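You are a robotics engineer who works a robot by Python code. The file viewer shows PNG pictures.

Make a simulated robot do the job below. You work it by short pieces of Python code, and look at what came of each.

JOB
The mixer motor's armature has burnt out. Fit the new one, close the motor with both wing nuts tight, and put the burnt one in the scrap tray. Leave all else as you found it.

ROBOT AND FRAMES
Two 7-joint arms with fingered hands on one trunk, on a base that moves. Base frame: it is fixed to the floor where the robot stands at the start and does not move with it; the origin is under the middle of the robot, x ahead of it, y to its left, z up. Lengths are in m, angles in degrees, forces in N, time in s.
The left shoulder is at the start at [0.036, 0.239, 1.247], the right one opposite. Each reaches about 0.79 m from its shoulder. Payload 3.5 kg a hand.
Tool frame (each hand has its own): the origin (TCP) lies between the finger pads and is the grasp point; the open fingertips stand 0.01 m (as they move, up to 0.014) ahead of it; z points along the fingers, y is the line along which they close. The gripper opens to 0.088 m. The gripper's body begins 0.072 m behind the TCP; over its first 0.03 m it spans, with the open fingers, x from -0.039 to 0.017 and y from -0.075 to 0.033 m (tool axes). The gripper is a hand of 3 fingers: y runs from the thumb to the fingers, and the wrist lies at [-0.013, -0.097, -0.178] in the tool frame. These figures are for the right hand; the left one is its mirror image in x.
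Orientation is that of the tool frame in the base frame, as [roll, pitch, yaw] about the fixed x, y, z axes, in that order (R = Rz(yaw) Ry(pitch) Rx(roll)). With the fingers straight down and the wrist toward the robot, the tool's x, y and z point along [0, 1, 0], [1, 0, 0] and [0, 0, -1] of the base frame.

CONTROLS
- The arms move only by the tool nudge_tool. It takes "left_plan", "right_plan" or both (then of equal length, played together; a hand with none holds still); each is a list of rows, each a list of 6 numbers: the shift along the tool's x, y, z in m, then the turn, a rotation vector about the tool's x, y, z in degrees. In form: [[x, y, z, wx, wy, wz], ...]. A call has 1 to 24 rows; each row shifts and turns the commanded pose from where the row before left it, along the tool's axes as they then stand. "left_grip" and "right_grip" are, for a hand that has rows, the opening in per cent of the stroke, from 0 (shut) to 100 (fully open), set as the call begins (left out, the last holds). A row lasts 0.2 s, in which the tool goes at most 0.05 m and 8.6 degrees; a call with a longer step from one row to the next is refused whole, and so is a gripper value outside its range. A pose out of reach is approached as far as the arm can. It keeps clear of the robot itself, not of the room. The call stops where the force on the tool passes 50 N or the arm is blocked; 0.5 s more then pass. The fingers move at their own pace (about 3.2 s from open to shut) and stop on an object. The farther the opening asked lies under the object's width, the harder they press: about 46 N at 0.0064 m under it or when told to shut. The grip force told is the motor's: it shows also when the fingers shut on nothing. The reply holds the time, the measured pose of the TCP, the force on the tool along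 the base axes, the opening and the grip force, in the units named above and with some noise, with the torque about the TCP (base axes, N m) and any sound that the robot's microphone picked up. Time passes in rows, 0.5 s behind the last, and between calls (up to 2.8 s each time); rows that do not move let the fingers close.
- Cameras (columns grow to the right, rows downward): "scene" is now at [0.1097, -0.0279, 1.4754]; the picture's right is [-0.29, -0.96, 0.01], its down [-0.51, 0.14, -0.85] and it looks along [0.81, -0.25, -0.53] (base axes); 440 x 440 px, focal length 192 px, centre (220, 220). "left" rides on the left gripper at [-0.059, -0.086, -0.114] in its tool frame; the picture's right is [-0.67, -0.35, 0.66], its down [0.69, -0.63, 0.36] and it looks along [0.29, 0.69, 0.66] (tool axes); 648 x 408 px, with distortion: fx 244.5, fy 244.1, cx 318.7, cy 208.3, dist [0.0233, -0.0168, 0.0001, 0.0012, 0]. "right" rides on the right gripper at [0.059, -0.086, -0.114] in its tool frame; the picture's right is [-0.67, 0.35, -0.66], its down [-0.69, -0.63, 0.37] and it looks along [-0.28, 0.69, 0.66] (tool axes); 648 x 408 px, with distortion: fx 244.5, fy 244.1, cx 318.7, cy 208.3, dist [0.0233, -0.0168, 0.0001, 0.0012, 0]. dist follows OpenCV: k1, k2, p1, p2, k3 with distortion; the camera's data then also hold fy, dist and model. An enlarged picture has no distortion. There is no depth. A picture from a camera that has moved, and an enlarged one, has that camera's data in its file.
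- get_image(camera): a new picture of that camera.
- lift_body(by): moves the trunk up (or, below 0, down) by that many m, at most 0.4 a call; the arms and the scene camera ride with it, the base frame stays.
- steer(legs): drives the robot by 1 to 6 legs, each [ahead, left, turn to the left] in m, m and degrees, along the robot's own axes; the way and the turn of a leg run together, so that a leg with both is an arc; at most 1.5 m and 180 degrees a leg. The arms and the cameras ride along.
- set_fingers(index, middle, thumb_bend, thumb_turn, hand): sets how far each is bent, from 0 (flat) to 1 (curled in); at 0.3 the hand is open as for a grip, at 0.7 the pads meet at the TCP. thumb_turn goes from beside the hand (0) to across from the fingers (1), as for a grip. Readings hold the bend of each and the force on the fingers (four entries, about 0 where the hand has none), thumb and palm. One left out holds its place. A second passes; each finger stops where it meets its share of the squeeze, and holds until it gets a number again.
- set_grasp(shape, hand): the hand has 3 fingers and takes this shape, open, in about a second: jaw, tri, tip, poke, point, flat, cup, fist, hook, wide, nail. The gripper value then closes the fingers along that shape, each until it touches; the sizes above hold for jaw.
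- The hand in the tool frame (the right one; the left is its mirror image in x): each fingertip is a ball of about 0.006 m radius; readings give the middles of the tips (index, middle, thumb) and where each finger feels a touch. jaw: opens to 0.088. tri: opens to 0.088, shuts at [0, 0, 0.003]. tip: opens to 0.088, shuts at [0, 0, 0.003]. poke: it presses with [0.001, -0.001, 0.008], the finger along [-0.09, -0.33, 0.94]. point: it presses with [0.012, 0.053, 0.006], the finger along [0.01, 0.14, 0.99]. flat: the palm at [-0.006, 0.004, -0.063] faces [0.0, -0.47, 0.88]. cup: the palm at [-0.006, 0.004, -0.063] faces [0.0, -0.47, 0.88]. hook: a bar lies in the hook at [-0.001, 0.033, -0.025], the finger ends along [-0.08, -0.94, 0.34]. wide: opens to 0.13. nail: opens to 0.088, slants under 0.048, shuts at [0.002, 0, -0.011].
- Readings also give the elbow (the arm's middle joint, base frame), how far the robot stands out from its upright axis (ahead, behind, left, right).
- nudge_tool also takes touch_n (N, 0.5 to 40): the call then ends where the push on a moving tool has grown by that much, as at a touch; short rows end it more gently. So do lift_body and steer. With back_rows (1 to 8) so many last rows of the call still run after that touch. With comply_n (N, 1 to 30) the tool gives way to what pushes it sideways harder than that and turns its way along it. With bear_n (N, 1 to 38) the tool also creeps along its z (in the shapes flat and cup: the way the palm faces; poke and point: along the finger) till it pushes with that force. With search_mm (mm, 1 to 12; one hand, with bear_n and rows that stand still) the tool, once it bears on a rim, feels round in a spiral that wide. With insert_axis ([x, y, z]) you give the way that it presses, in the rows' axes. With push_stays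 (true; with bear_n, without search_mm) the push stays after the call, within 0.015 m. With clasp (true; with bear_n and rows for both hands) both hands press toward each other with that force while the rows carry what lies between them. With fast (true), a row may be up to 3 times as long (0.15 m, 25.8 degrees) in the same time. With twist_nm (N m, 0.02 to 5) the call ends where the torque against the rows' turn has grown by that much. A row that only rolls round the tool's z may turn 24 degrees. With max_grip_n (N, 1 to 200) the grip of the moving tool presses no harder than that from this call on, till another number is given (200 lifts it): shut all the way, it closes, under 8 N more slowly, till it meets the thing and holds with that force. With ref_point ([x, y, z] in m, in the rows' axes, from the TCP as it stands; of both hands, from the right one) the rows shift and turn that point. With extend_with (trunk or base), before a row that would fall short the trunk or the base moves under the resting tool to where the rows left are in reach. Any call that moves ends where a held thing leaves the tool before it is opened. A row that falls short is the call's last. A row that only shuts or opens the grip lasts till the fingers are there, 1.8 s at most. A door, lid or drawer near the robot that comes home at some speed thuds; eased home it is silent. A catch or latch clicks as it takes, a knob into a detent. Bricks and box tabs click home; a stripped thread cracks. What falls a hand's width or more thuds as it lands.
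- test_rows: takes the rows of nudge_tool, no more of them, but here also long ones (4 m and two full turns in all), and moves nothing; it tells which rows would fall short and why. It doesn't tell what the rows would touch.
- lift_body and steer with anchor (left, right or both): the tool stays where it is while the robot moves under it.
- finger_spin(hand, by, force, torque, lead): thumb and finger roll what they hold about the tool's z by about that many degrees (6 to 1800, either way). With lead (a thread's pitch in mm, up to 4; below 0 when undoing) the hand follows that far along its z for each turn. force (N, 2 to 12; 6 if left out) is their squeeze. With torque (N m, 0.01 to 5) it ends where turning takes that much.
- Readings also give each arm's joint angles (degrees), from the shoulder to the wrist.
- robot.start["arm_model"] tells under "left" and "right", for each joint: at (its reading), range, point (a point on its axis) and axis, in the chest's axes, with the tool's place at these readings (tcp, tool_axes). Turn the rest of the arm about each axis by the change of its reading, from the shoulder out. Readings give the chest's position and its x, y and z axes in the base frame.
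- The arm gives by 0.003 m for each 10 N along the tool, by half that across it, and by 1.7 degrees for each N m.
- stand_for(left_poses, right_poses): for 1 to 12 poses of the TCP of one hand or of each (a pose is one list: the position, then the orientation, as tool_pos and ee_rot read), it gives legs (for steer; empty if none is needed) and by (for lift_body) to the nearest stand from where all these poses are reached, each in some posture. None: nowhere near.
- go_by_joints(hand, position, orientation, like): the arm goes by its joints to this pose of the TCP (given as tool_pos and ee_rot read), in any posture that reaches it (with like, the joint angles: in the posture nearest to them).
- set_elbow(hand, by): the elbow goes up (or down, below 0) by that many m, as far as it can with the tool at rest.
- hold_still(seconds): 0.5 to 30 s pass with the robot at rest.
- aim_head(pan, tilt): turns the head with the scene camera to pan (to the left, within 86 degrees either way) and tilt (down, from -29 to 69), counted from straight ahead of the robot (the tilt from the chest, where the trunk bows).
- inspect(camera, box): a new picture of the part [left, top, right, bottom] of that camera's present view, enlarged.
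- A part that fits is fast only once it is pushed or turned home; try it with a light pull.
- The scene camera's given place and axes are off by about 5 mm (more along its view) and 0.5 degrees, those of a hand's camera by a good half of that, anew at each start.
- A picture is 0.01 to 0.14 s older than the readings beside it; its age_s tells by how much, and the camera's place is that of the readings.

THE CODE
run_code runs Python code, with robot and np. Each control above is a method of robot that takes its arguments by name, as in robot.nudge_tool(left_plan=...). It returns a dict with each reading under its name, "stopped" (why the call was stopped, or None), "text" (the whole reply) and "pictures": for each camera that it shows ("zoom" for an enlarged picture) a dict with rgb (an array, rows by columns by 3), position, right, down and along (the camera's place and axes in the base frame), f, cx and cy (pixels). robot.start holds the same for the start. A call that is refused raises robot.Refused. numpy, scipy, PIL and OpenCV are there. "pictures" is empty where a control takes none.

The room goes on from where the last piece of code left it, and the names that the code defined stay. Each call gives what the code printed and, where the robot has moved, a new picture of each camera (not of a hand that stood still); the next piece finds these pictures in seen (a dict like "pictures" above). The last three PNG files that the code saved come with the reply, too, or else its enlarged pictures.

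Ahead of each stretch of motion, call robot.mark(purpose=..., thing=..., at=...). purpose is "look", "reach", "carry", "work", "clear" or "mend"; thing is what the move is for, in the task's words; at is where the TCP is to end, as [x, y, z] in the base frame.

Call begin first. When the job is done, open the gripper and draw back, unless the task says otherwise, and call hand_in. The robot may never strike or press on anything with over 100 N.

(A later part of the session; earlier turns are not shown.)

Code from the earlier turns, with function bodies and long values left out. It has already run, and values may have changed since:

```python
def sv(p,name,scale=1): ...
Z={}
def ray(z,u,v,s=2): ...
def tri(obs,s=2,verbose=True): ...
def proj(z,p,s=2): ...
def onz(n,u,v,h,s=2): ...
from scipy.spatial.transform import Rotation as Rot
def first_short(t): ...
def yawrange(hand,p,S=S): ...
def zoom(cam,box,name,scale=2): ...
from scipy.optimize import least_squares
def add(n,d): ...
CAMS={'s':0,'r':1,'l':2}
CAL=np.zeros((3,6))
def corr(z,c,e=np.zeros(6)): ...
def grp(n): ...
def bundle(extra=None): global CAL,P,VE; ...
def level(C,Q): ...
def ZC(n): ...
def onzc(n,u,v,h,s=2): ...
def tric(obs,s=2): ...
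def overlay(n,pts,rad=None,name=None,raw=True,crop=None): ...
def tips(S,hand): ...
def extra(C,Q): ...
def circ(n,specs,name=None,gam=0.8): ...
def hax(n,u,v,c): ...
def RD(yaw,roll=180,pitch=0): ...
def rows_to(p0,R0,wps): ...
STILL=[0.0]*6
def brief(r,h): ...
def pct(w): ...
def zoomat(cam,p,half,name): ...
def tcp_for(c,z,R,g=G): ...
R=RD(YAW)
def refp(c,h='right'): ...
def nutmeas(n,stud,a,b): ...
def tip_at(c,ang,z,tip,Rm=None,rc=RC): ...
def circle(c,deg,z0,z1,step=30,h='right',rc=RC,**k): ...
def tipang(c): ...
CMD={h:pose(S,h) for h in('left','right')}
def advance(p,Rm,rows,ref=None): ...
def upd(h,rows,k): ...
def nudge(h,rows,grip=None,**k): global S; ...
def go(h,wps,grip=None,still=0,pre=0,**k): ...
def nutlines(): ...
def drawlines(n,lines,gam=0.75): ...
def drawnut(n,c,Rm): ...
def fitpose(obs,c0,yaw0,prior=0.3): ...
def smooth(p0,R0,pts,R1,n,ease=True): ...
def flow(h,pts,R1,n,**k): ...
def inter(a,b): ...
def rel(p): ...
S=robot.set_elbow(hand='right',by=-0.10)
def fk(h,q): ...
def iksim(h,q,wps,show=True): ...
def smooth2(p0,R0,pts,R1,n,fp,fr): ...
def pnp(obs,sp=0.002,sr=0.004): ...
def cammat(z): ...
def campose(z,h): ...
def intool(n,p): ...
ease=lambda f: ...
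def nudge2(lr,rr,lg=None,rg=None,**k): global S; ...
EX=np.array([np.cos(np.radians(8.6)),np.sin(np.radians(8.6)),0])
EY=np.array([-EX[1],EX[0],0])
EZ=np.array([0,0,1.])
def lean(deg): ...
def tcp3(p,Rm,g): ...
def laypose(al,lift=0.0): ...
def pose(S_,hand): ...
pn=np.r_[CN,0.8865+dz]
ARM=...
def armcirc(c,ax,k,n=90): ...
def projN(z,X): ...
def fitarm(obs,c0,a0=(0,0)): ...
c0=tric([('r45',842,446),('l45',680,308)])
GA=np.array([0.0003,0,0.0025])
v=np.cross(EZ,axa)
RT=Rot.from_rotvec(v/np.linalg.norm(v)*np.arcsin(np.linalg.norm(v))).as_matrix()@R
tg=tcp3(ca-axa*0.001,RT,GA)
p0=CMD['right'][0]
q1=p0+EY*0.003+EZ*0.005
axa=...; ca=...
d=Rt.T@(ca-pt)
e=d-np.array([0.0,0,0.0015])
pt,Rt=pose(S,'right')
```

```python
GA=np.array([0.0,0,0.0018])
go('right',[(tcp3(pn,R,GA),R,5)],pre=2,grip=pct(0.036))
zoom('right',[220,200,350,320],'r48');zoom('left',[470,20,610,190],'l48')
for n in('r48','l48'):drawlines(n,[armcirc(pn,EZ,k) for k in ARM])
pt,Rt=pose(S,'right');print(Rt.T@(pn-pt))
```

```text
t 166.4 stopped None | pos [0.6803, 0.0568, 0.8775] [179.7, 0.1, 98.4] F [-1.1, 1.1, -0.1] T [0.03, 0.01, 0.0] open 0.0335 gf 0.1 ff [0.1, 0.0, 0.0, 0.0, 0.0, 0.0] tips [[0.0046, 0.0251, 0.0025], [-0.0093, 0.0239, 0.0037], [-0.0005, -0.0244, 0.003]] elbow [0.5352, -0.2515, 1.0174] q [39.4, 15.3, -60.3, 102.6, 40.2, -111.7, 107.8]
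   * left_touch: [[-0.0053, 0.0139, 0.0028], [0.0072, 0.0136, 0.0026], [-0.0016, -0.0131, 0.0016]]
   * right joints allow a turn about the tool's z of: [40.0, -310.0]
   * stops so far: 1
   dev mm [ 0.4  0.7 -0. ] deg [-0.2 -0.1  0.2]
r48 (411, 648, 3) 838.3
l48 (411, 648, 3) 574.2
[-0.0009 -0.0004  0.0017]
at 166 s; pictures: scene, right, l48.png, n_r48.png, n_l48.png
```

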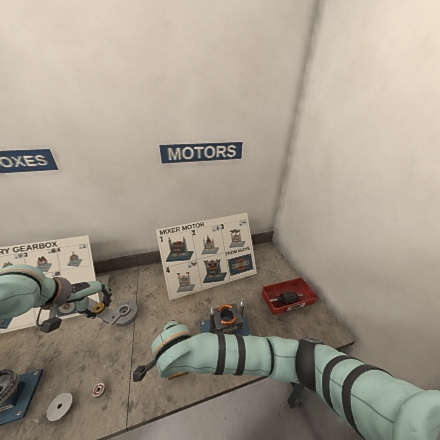

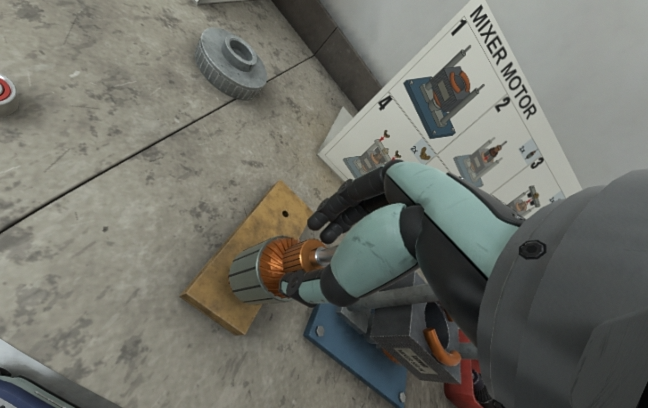

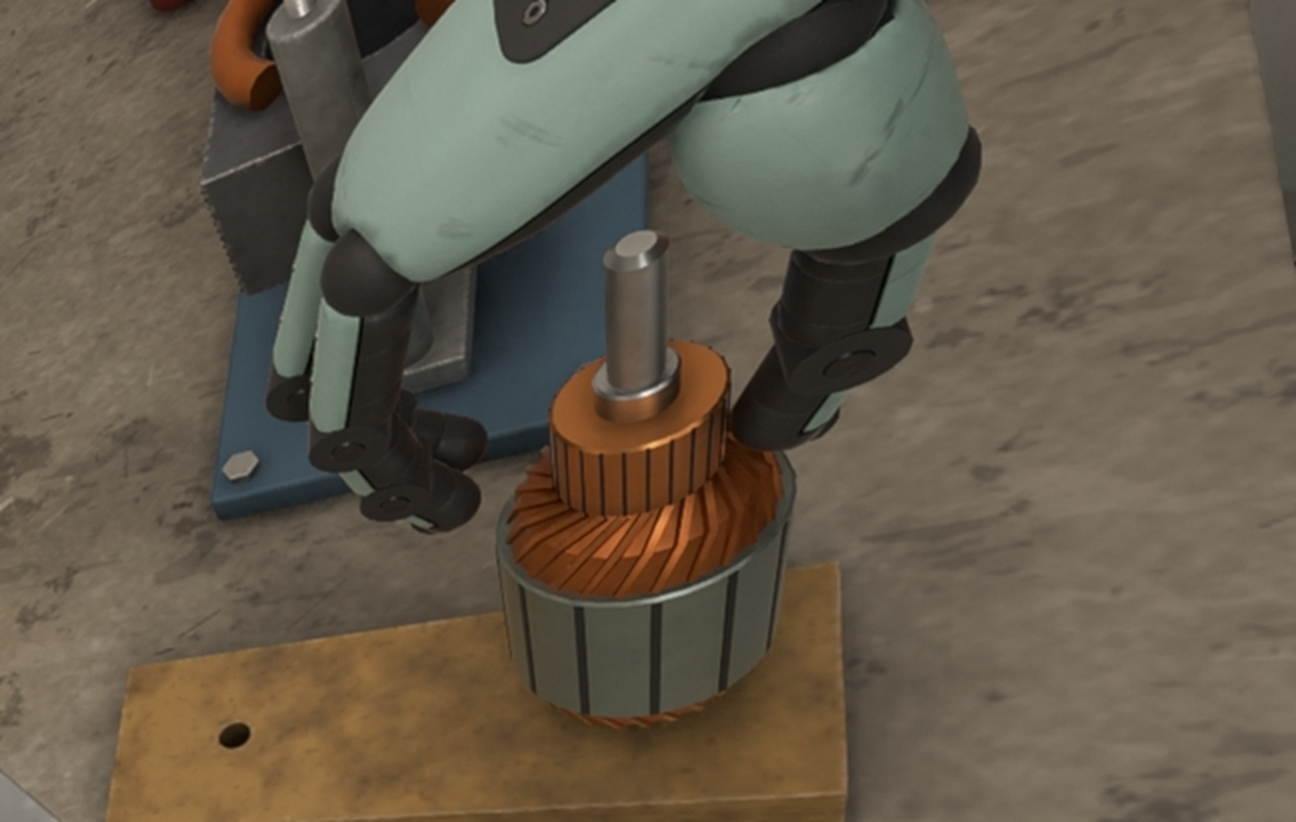

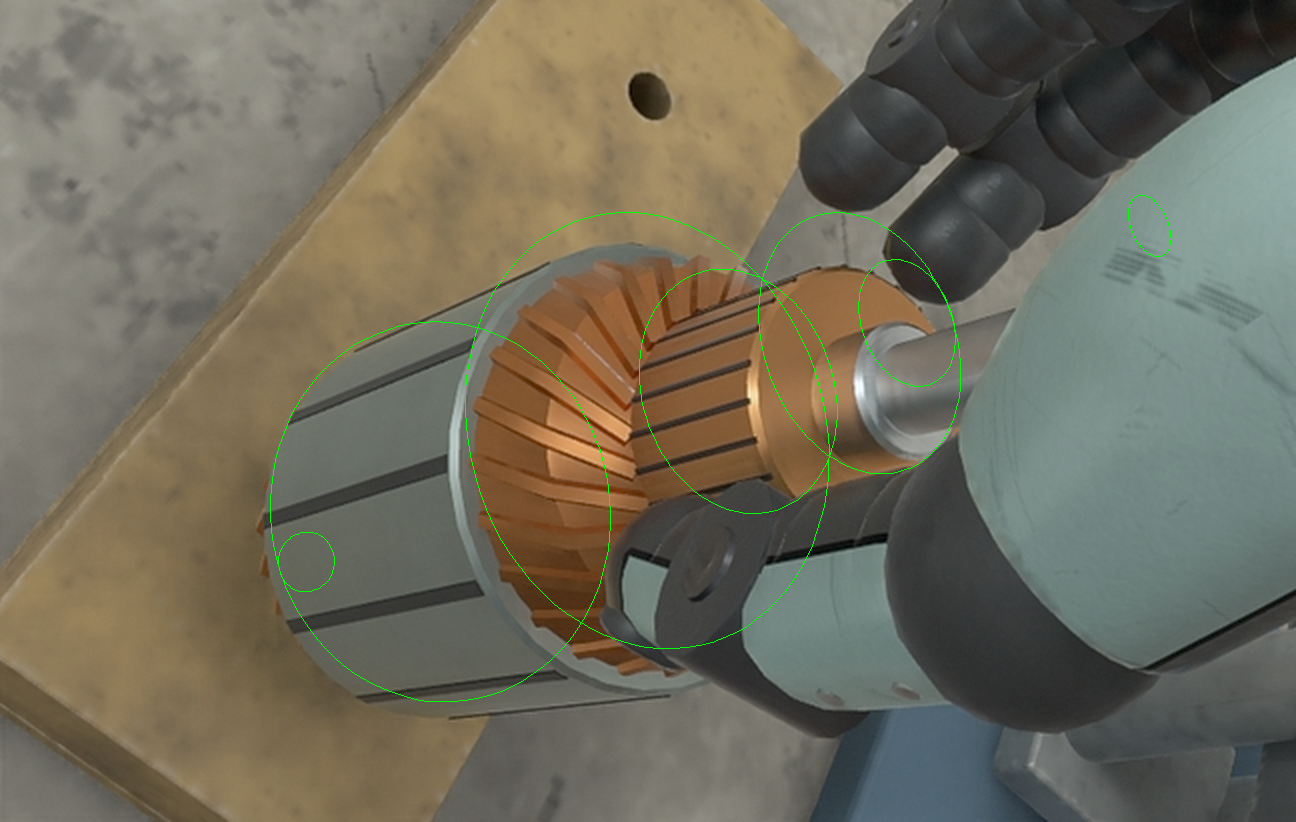

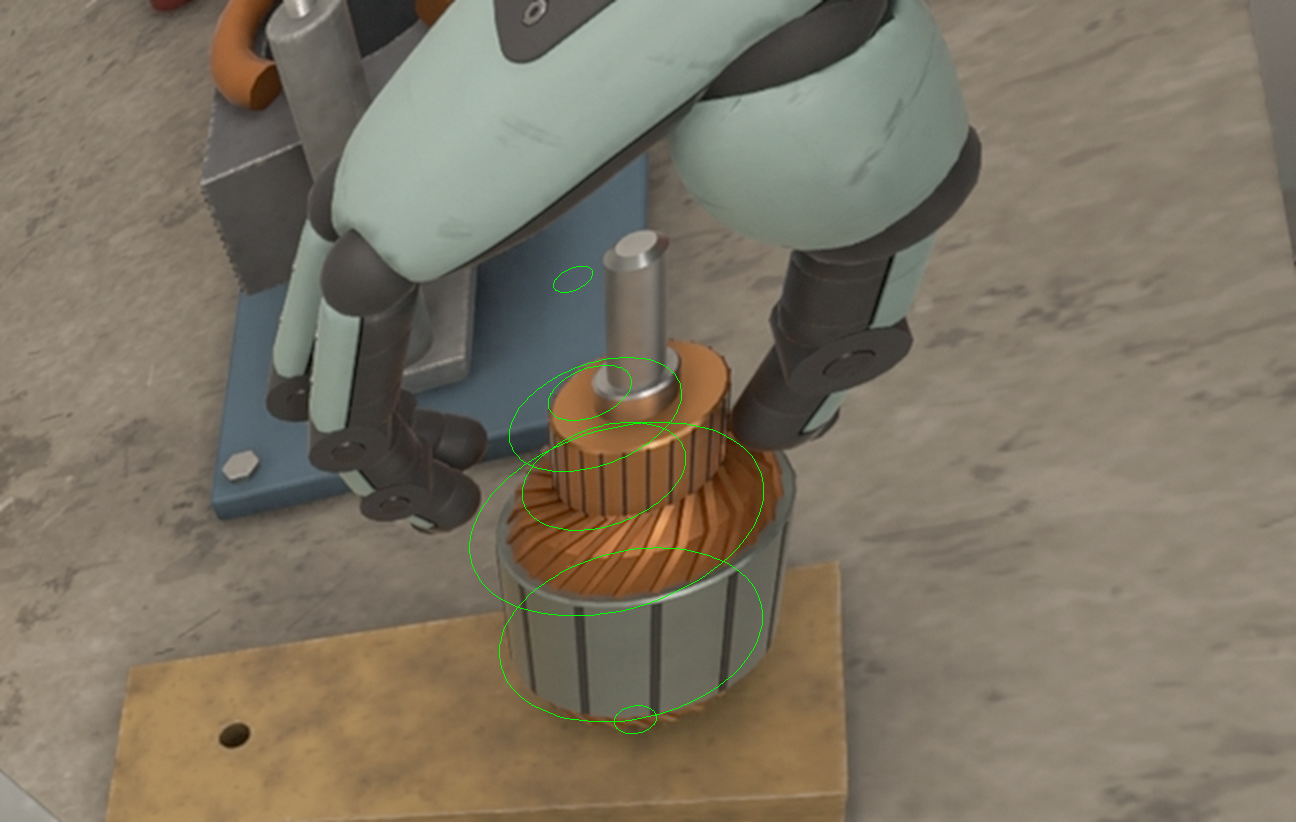

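```python
ca,axa=fitarm([('r48','col',[(855,385),(897,324),(920,457)]),('r48','ct',[(749,385),(845,266),(790,490),(775,300),(915,305)]),('r48','kt',[(448,460),(490,322),(630,243),(482,585),(660,690)]),('r48','kb',[(265,527),(290,422),(291,631),(358,700),(450,717)]),
 ('l48','kt',[(498,535),(625,606),(735,570),(796,485)]),('l48','ct',[(730,375),(645,451),(551,415),(590,453)]),('l48','kb',[(650,714),(585,712),(722,690)])],pn,(-0.03,-0.03))
CN0=np.array([0.6806,0.0576]);d=ca[:2]-CN0;yw=np.degrees(np.arctan2(d[1],d[0]))%360-90;print(d,yw)
pn=np.r_[CN0,pn[2]]
RN=RD(float(np.clip(yw,110,145)))
go('right',[(tcp3(pn,RN,GA)-RN[:,1]*0.001,RN,5),(tcp3(pn,RN,GA)+RN[:,1]*0.002,RN,3)])
go('right',[(tcp3(pn,RN,GA)+RN[:,1]*0.001,RN,4)],grip=pct(0.0255))
zoom('right',[220,200,350,320],'r49');zoom('left',[470,20,610,190],'l49')
for n in('r49','l49'):drawlines(n,[armcirc(pn,EZ,k) for k in ARM])
pt,Rt=pose(S,'right');print(Rt.T@(pn-pt))
```

```text
comm centre [0.6757 0.055  0.876 ] axis [-0.0488 -0.0272  0.9984] tilt 3.2 rms 2.6 tip [0.681  0.058  0.7672] top [0.6736 0.0538 0.9192]
[-0.0049 -0.0026] 117.66745643905529
t 168.4 stopped None | pos [0.6838, 0.0578, 0.8761] [179.8, 0.0, 117.7] F [-0.3, -0.2, 0.4] T [0.04, 0.0, -0.05] open 0.0339 gf 0.0 ff [0.0, 0.0, 0.1, 0.0, 0.0, 0.0] tips [[0.0046, 0.0251, 0.0025], [-0.0093, 0.0239, 0.0037], [-0.0005, -0.0244, 0.003]] elbow [0.5653, -0.285, 1.045] q [44.8, 23.8, -65.1, 105.0, 42.8, -92.3, 89.0]
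   * left_touch: [[-0.0047, 0.0143, 0.0023], [0.0084, 0.0143, 0.0034], [0.0006, -0.0138, 0.0024]]
   * right joints allow a turn about the tool's z of: [60.0, -290.0]
   * stops so far: 1
   dev mm [-0.1  0.1 -0.3] deg [-0.1 -0.1 -0.1]
t 169.5 stopped None | pos [0.6835, 0.058, 0.8766] [179.8, 0.0, 117.7] F [1.4, 0.0, -0.6] T [-0.01, 0.03, -0.01] open 0.0255 gf 0.1 ff [0.0, 0.0, 0.1, 0.0, 0.0, 0.0] tips [[0.0053, 0.0194, 0.0034], [-0.0104, 0.0182, 0.0034], [0.0008, -0.0203, 0.0028]] elbow [0.5653, -0.285, 1.045] q [44.8, 23.8, -65.0, 105.1, 42.9, -92.3, 89.0]
   * left_touch: [[-0.0051, 0.0144, 0.0032], [0.0078, 0.0139, 0.0029], [0.0002, -0.0137, 0.0022]]
   * right joints allow a turn about the tool's z of: [60.0, -290.0]
   * stops so far: 1
   dev mm [0.2 0.8 0.5] deg [-0.1 -0.1 -0.1]
r49 (411, 648, 3) 838.3
l49 (411, 648, 3) 574.2
[-0.0005 -0.0018  0.0021]
at 170 s; pictures: scene, right, l49.png, n_r49.png, n_l49.png
```

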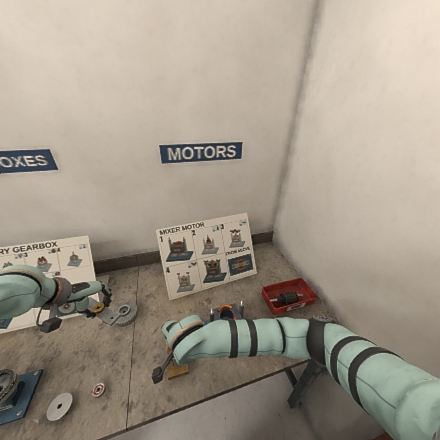

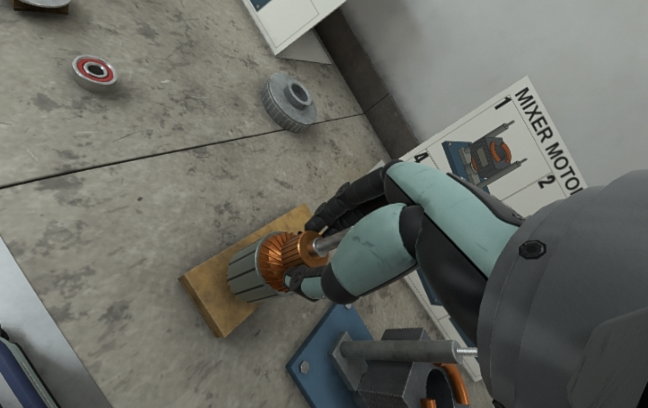

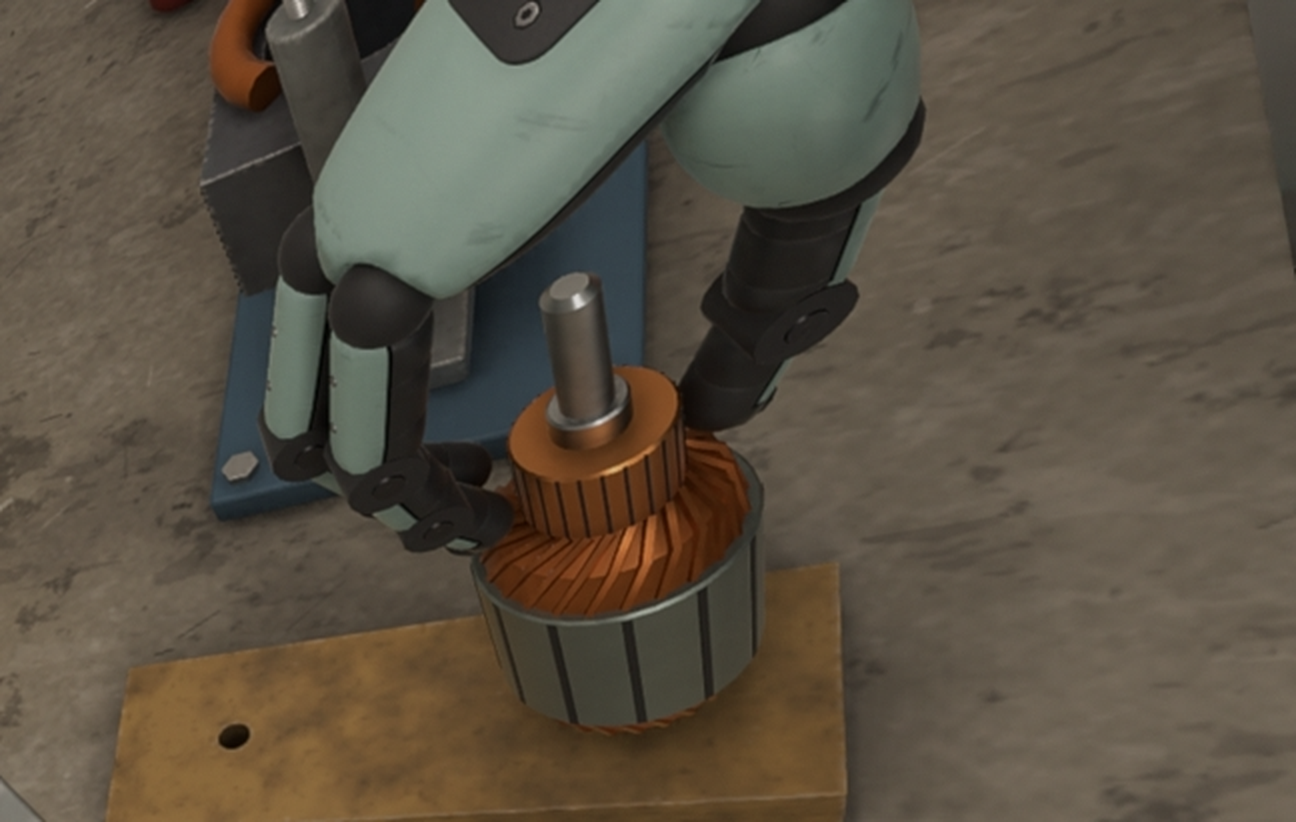

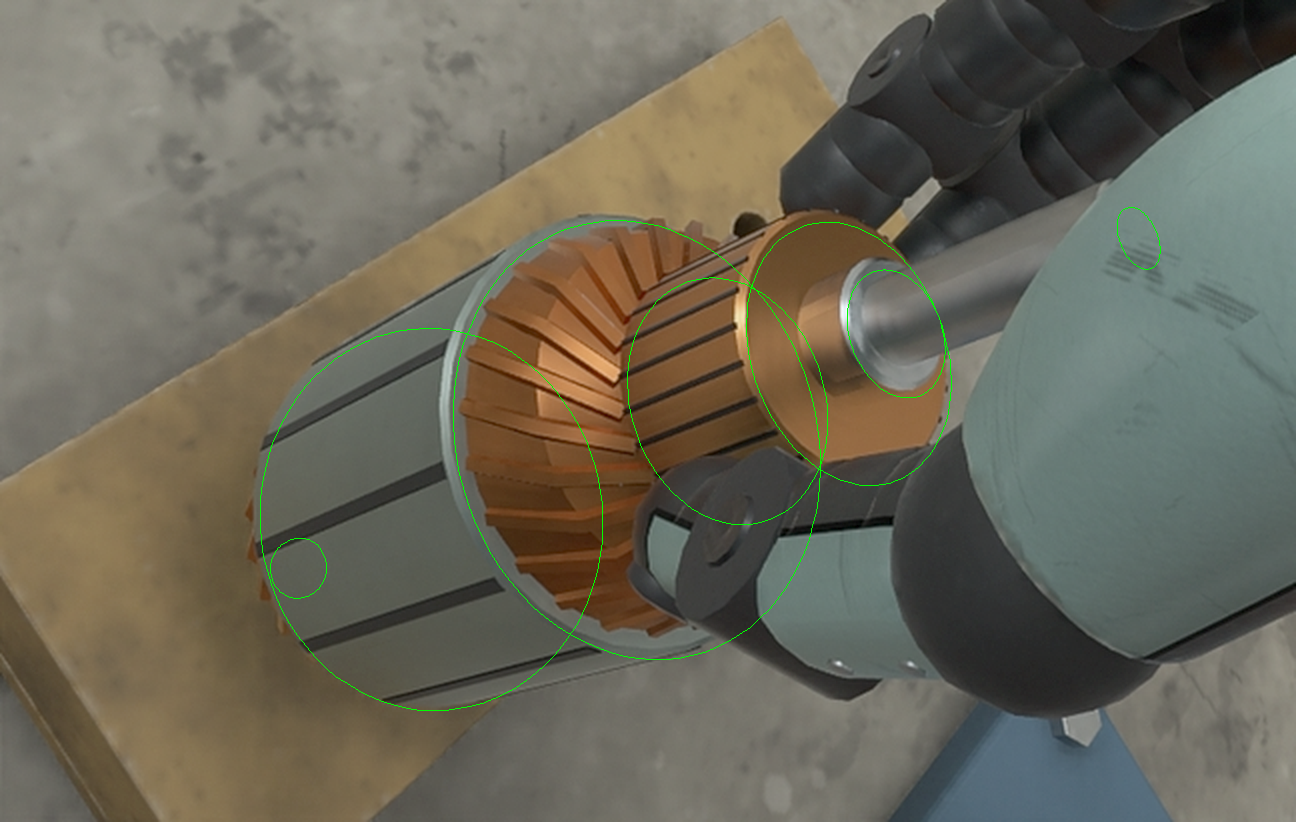

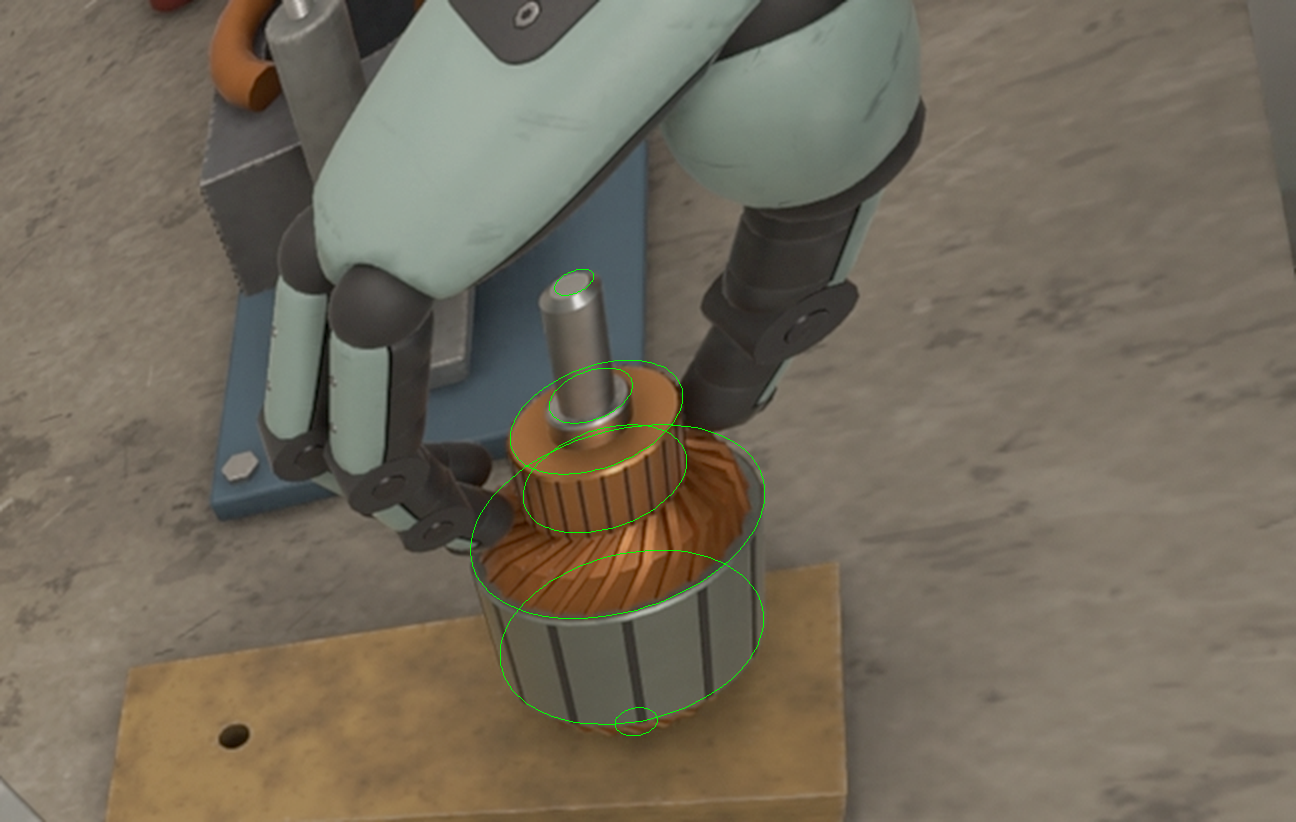

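```python
robot.mark(purpose='reach',thing='new armature',at=list(tcp3(pn,RN,GA)))
nudge('right',[[0.0,-0.0013,0.0003,0,0,0]]+[STILL]*7,grip=pct(0.0145))
zoom('right',[220,200,350,320],'r50');NG=pose(S,'right');print(NG[1].T@(pn-NG[0]))
```

```text
t 171.6 stopped None | pos [0.6809, 0.0577, 0.8757] [179.8, 0.0, 117.7] F [0.2, 0.3, -0.3] T [0.0, -0.03, 0.0] open 0.0164 gf 11.8 ff [11.0, 3.0, 0.0, 0.0, 13.1, 0.0] tips [[0.0046, 0.0168, 0.003], [-0.0089, 0.0123, 0.0029], [0.0005, -0.0156, 0.0017]] elbow [0.5652, -0.2846, 1.0471] q [44.6, 23.9, -65.1, 105.4, 42.7, -92.5, 89.1]
   * left_mean force: [0.05, -0.08, -1.14]
   * left_touch: [[-0.0056, 0.0136, 0.003], [0.0086, 0.0123, 0.0038], [-0.001, -0.0134, 0.0026]]
   * right_mean force: [0.11, -0.05, 0.03]
   * right_touch: [[0.0043, 0.0126, 0.0031], [-0.006, 0.0091, 0.0029], [0.0008, -0.011, 0.0022]]
   * right joints allow a turn about the tool's z of: [60.0, -290.0]
   * stops so far: 1
   dev mm [0.8 0.6 0.4] deg [-0.1 -0.1 -0.1]
r50 (411, 648, 3) 838.3
[-0.0004 -0.0009  0.002 ]
at 172 s; pictures: scene, right, r50.png
```

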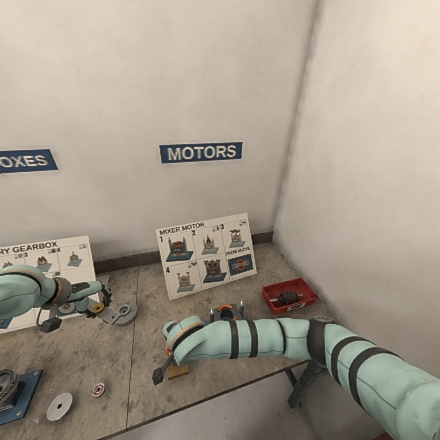

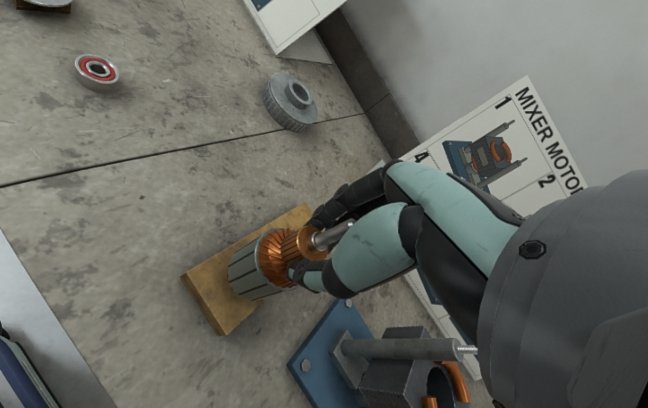

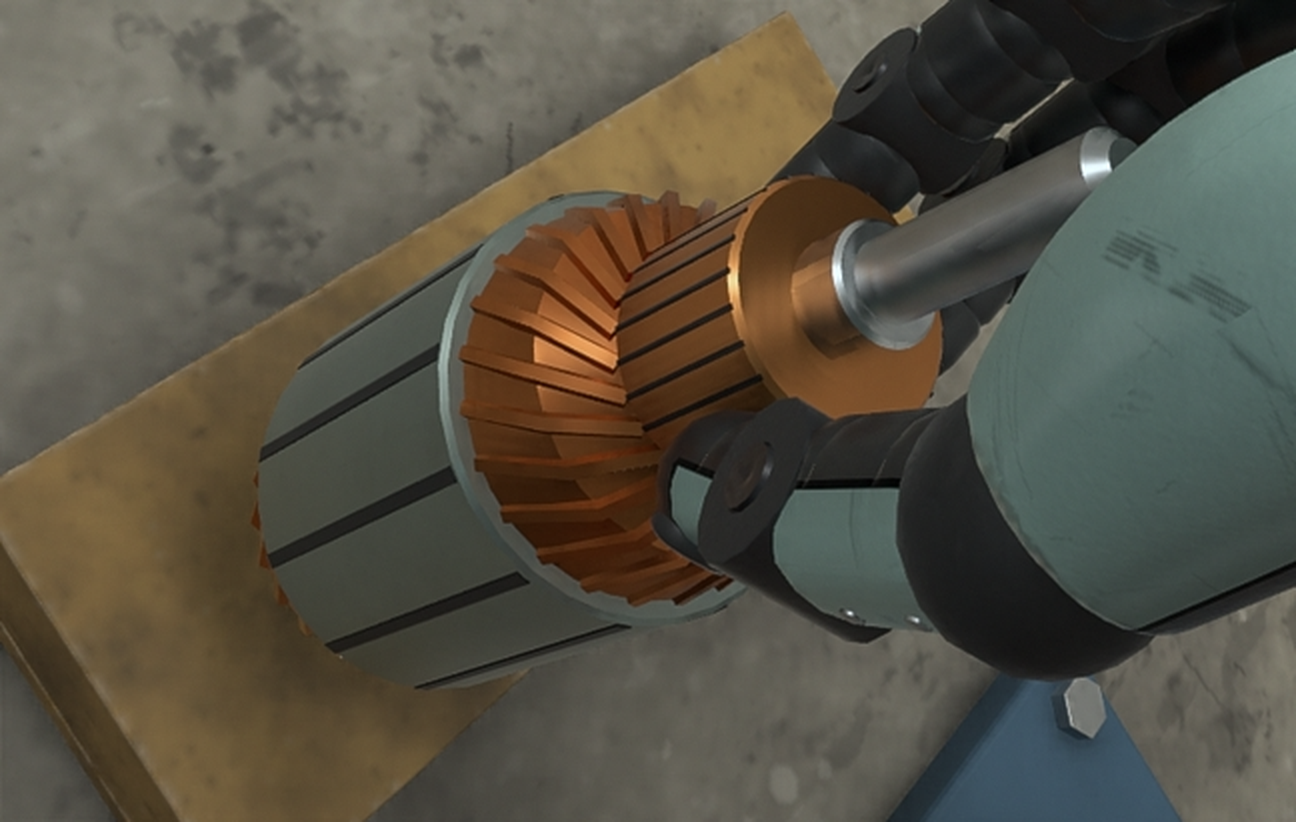

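```python
def pix_tool(n,u,v,nrm,off):
    h={'r':'right','l':'left'}[n[0]];pt,Rt=campose(Z[n],h);o,d=ray(corr(Z[n],CAL[CAMS[n[0]]]),u,v)
    o=Rt.T@(o-pt);d=Rt.T@d;nrm=np.array(nrm);return o+d*(off-o@nrm)/(d@nrm)
for n,uv,zc in[('r35',(670,375),0.902),('r36',(660,327),0.902),('r42',(733,373),0.8903),('r49',(892,324),0.8903),('r50',(884,285),0.8903)]:
    pt,Rt=campose(Z[n],'right');c=onzc(n,*uv,zc);print(n,c,Rt.T@(c-[0,0,0.015]-pt))
a=np.array([np.sin(np.radians(25)),0,-np.cos(np.radians(25))]);pt,Rt=campose(Z['r36'],'right');off=0.902-pt[2]
for n,uv in[('r36',(660,327)),('r37',(667,329)),('r38',(766,219))]:print(n,pix_tool(n,*uv,a,off)-0.015*a)
sv(Z['r43'],'r43.png',2);print(S['right_bend'])
```

```text
r35 [ 0.7581 -0.1138  0.902 ] [-0.0009 -0.0026  0.0023]
r36 [ 0.7594 -0.1129  0.902 ] [ 0.0005 -0.0019  0.0021]
r42 [0.6798 0.0577 0.8903] [-0.0004 -0.0018  0.0021]
r49 [0.6804 0.0585 0.8903] [ 0.0004 -0.0016  0.002 ]
r50 [0.6807 0.0614 0.8903] [0.0029 0.0009 0.0018]
r36 [ 0.0004 -0.0019  0.0021]
r37 [-0.0002 -0.0017  0.0018]
r38 [ 0.0005 -0.0009  0.0021]
[0.61, 0.65, 0.62, 1.0]
at 172 s; pictures: r43.png
```

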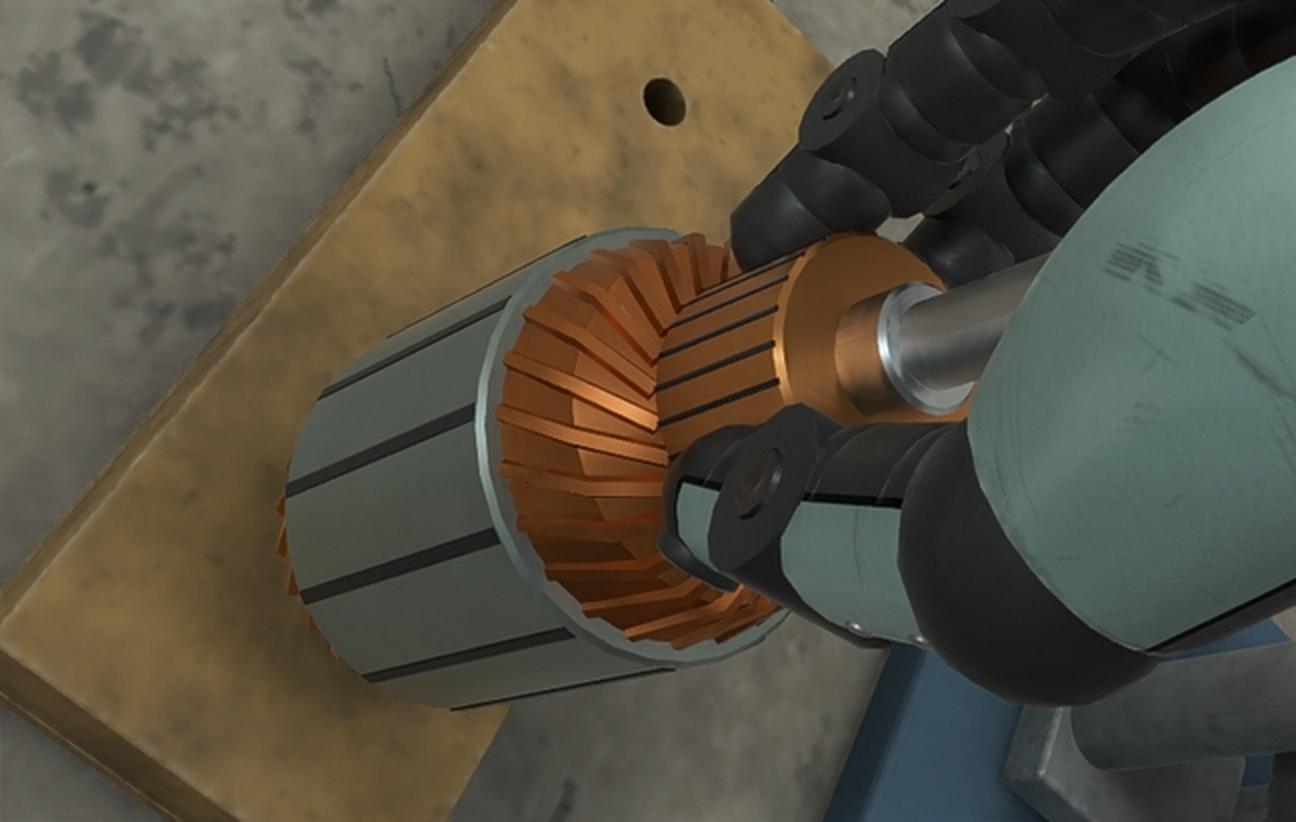

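```python
robot.mark(purpose='mend',thing='new armature',at=list(tcp3(pn,RN,GA)))
def fingers(h='right',**k):
    global S
    S=robot.set_fingers(hand=h,**k);brief(S,h);print('   bend',S[h+'_bend'])
fingers(index=0.61,middle=0.62,thumb_bend=0.58)
zoom('right',[220,200,350,320],'r51');pt,Rt=pose(S,'right');print(Rt.T@(pn-pt))
```

```text
t 172.6 stopped None | pos [0.681, 0.0578, 0.8759] [179.8, 0.0, 117.7] F [-1.1, 0.1, 0.9] T [-0.01, -0.01, 0.0] open 0.0223 gf 0.1 ff [0.3, 0.0, 0.0, 0.0, 0.0, 0.1] tips [[0.0049, 0.0162, 0.0046], [-0.0089, 0.0135, 0.0033], [0.0, -0.0212, 0.0016]] elbow [0.5652, -0.2846, 1.0471] q [44.6, 23.8, -65.1, 105.4, 42.8, -92.6, 89.2]
   * left_mean force: [0.19, -0.12, -1.3]
   * left_touch: [[-0.0044, 0.0141, 0.0031], [0.0091, 0.0141, 0.0027], [-0.0002, -0.0145, 0.0023]]
   * right_mean force: [0.33, 0.11, -0.09]
   * stops so far: 1
   bend [0.61, 0.63, 0.56, 1.0]
r51 (411, 648, 3) 838.3
[-0.0004 -0.0009  0.0022]
at 173 s; pictures: scene, right, r51.png
```

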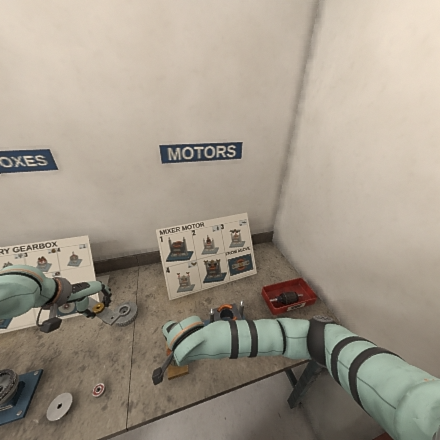

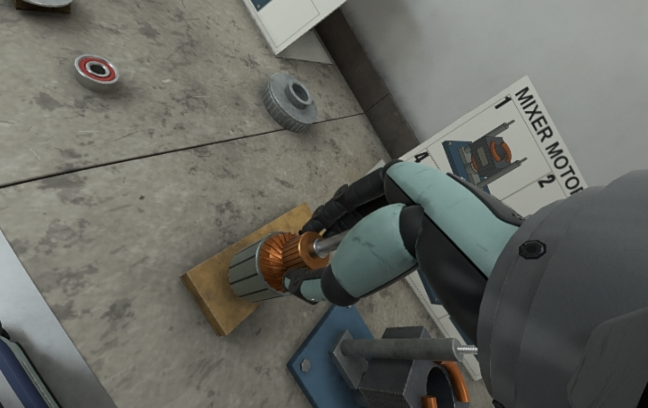

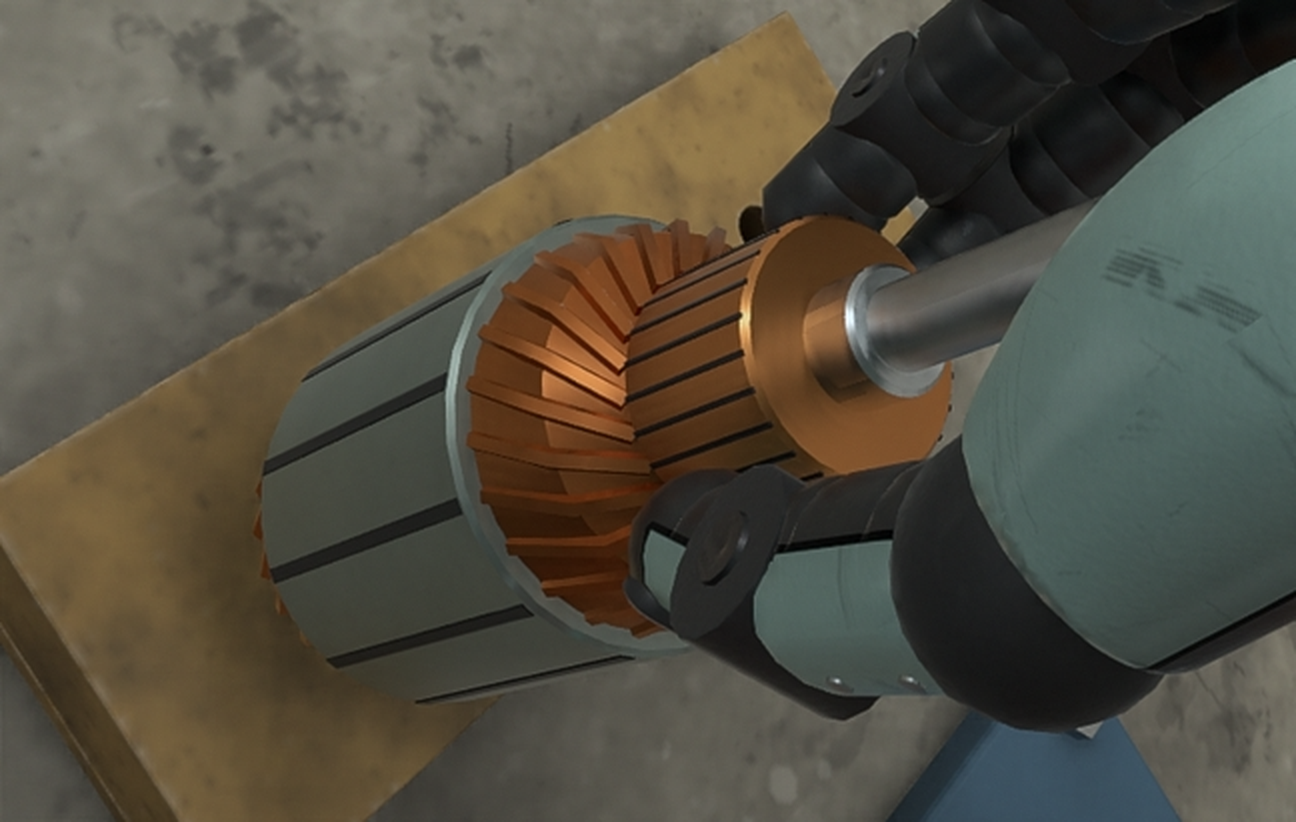

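```python
fingers(index=0.655,middle=0.652,thumb_bend=0.655)
zoom('right',[220,200,350,320],'r52');pt,Rt=pose(S,'right');print(Rt.T@(pn-pt))
```

```text
t 173.9 stopped None | pos [0.6814, 0.0579, 0.8758] [179.7, 0.1, 117.8] F [1.1, 0.8, -0.5] T [0.08, -0.13, 0.05] open 0.0161 gf 19.3 ff [11.0, 8.8, 0.1, 0.0, 17.8, 0.1] tips [[0.0047, 0.018, 0.0063], [-0.0083, 0.0137, 0.003], [0.0017, -0.0121, 0.0022]] elbow [0.5652, -0.2846, 1.0471] q [44.5, 23.9, -65.1, 105.4, 42.6, -92.4, 89.1]
   * left_mean force: [0.09, -0.2, -1.02]
   * left_touch: [[-0.0053, 0.0138, 0.0037], [0.0086, 0.0139, 0.0029], [0.0004, -0.0143, 0.0021]]
   * right_mean force: [0.12, 0.12, 1.21]
   * right_touch: [[0.0047, 0.0155, 0.0044], [-0.0068, 0.0124, 0.0032], [0.0023, -0.0092, 0.0021]]
   * stops so far: 1
   bend [0.56, 0.62, 0.63, 1.0]
r52 (411, 648, 3) 838.3
[-0.0003 -0.0013  0.0021]
at 174 s; pictures: scene, right, r52.png
```

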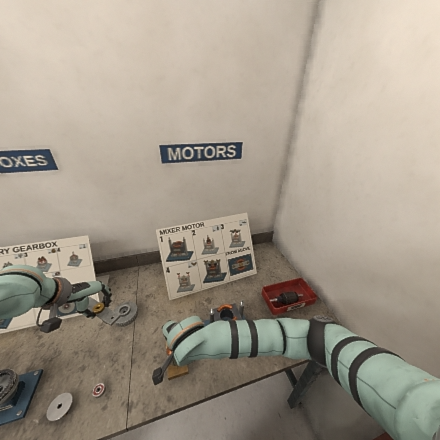

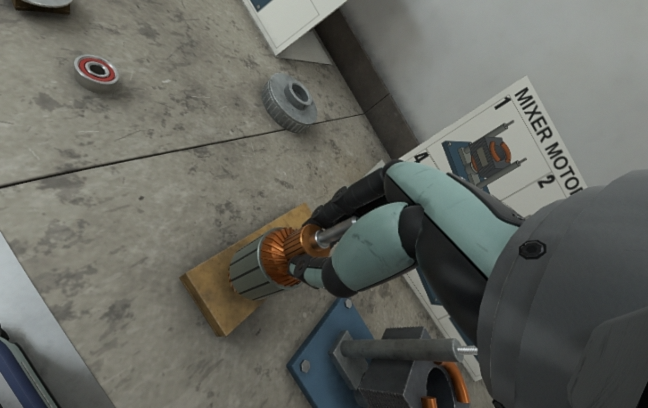

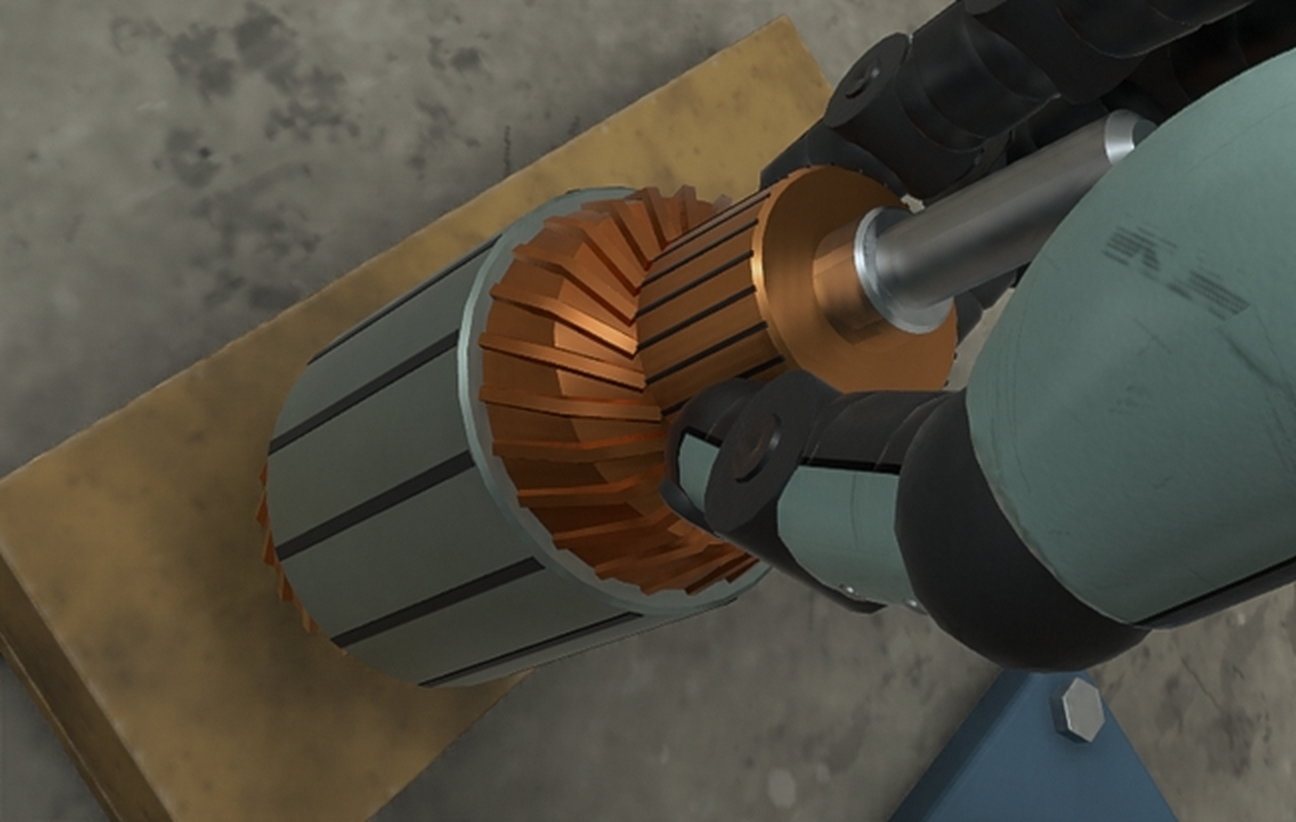

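```python
fingers(index=0.715)
zoom('right',[220,200,350,320],'r53');zoom('left',[470,20,610,190],'l53')
for n in('r53','l53'):drawlines(n,[armcirc(pn,EZ,k) for k in ARM])
```

```text
t 175.2 stopped None | pos [0.6797, 0.0587, 0.8771] [179.8, 0.0, 117.8] F [-1.1, 0.1, 0.2] T [-0.01, 0.0, -0.04] open 0.018 gf 5.2 ff [4.1, 1.0, 0.0, 0.0, 5.1, 0.1] tips [[0.0062, 0.0133, 0.005], [-0.0108, 0.0096, 0.004], [-0.0021, -0.0182, 0.0038]] elbow [0.5607, -0.284, 1.0475] q [44.5, 23.9, -65.1, 105.5, 42.6, -92.6, 89.3]
   * left_mean force: [-0.12, -0.01, -1.43]
   * left_touch: [[-0.0047, 0.0138, 0.0027], [0.0092, 0.0141, 0.0032], [0.0, -0.0135, 0.0011]]
   * right_mean force: [0.3, 0.34, 0.96]
   * right_touch: [[0.006, 0.0096, 0.0047], [-0.0067, 0.0071, 0.0046], [-0.0023, -0.0139, 0.0038]]
   * stops so far: 1
   bend [0.61, 0.65, 0.68, 1.0]
r53 (411, 648, 3) 838.3
l53 (411, 648, 3) 574.2
at 175 s; pictures: scene, l53.png, n_r53.png, n_l53.png
```

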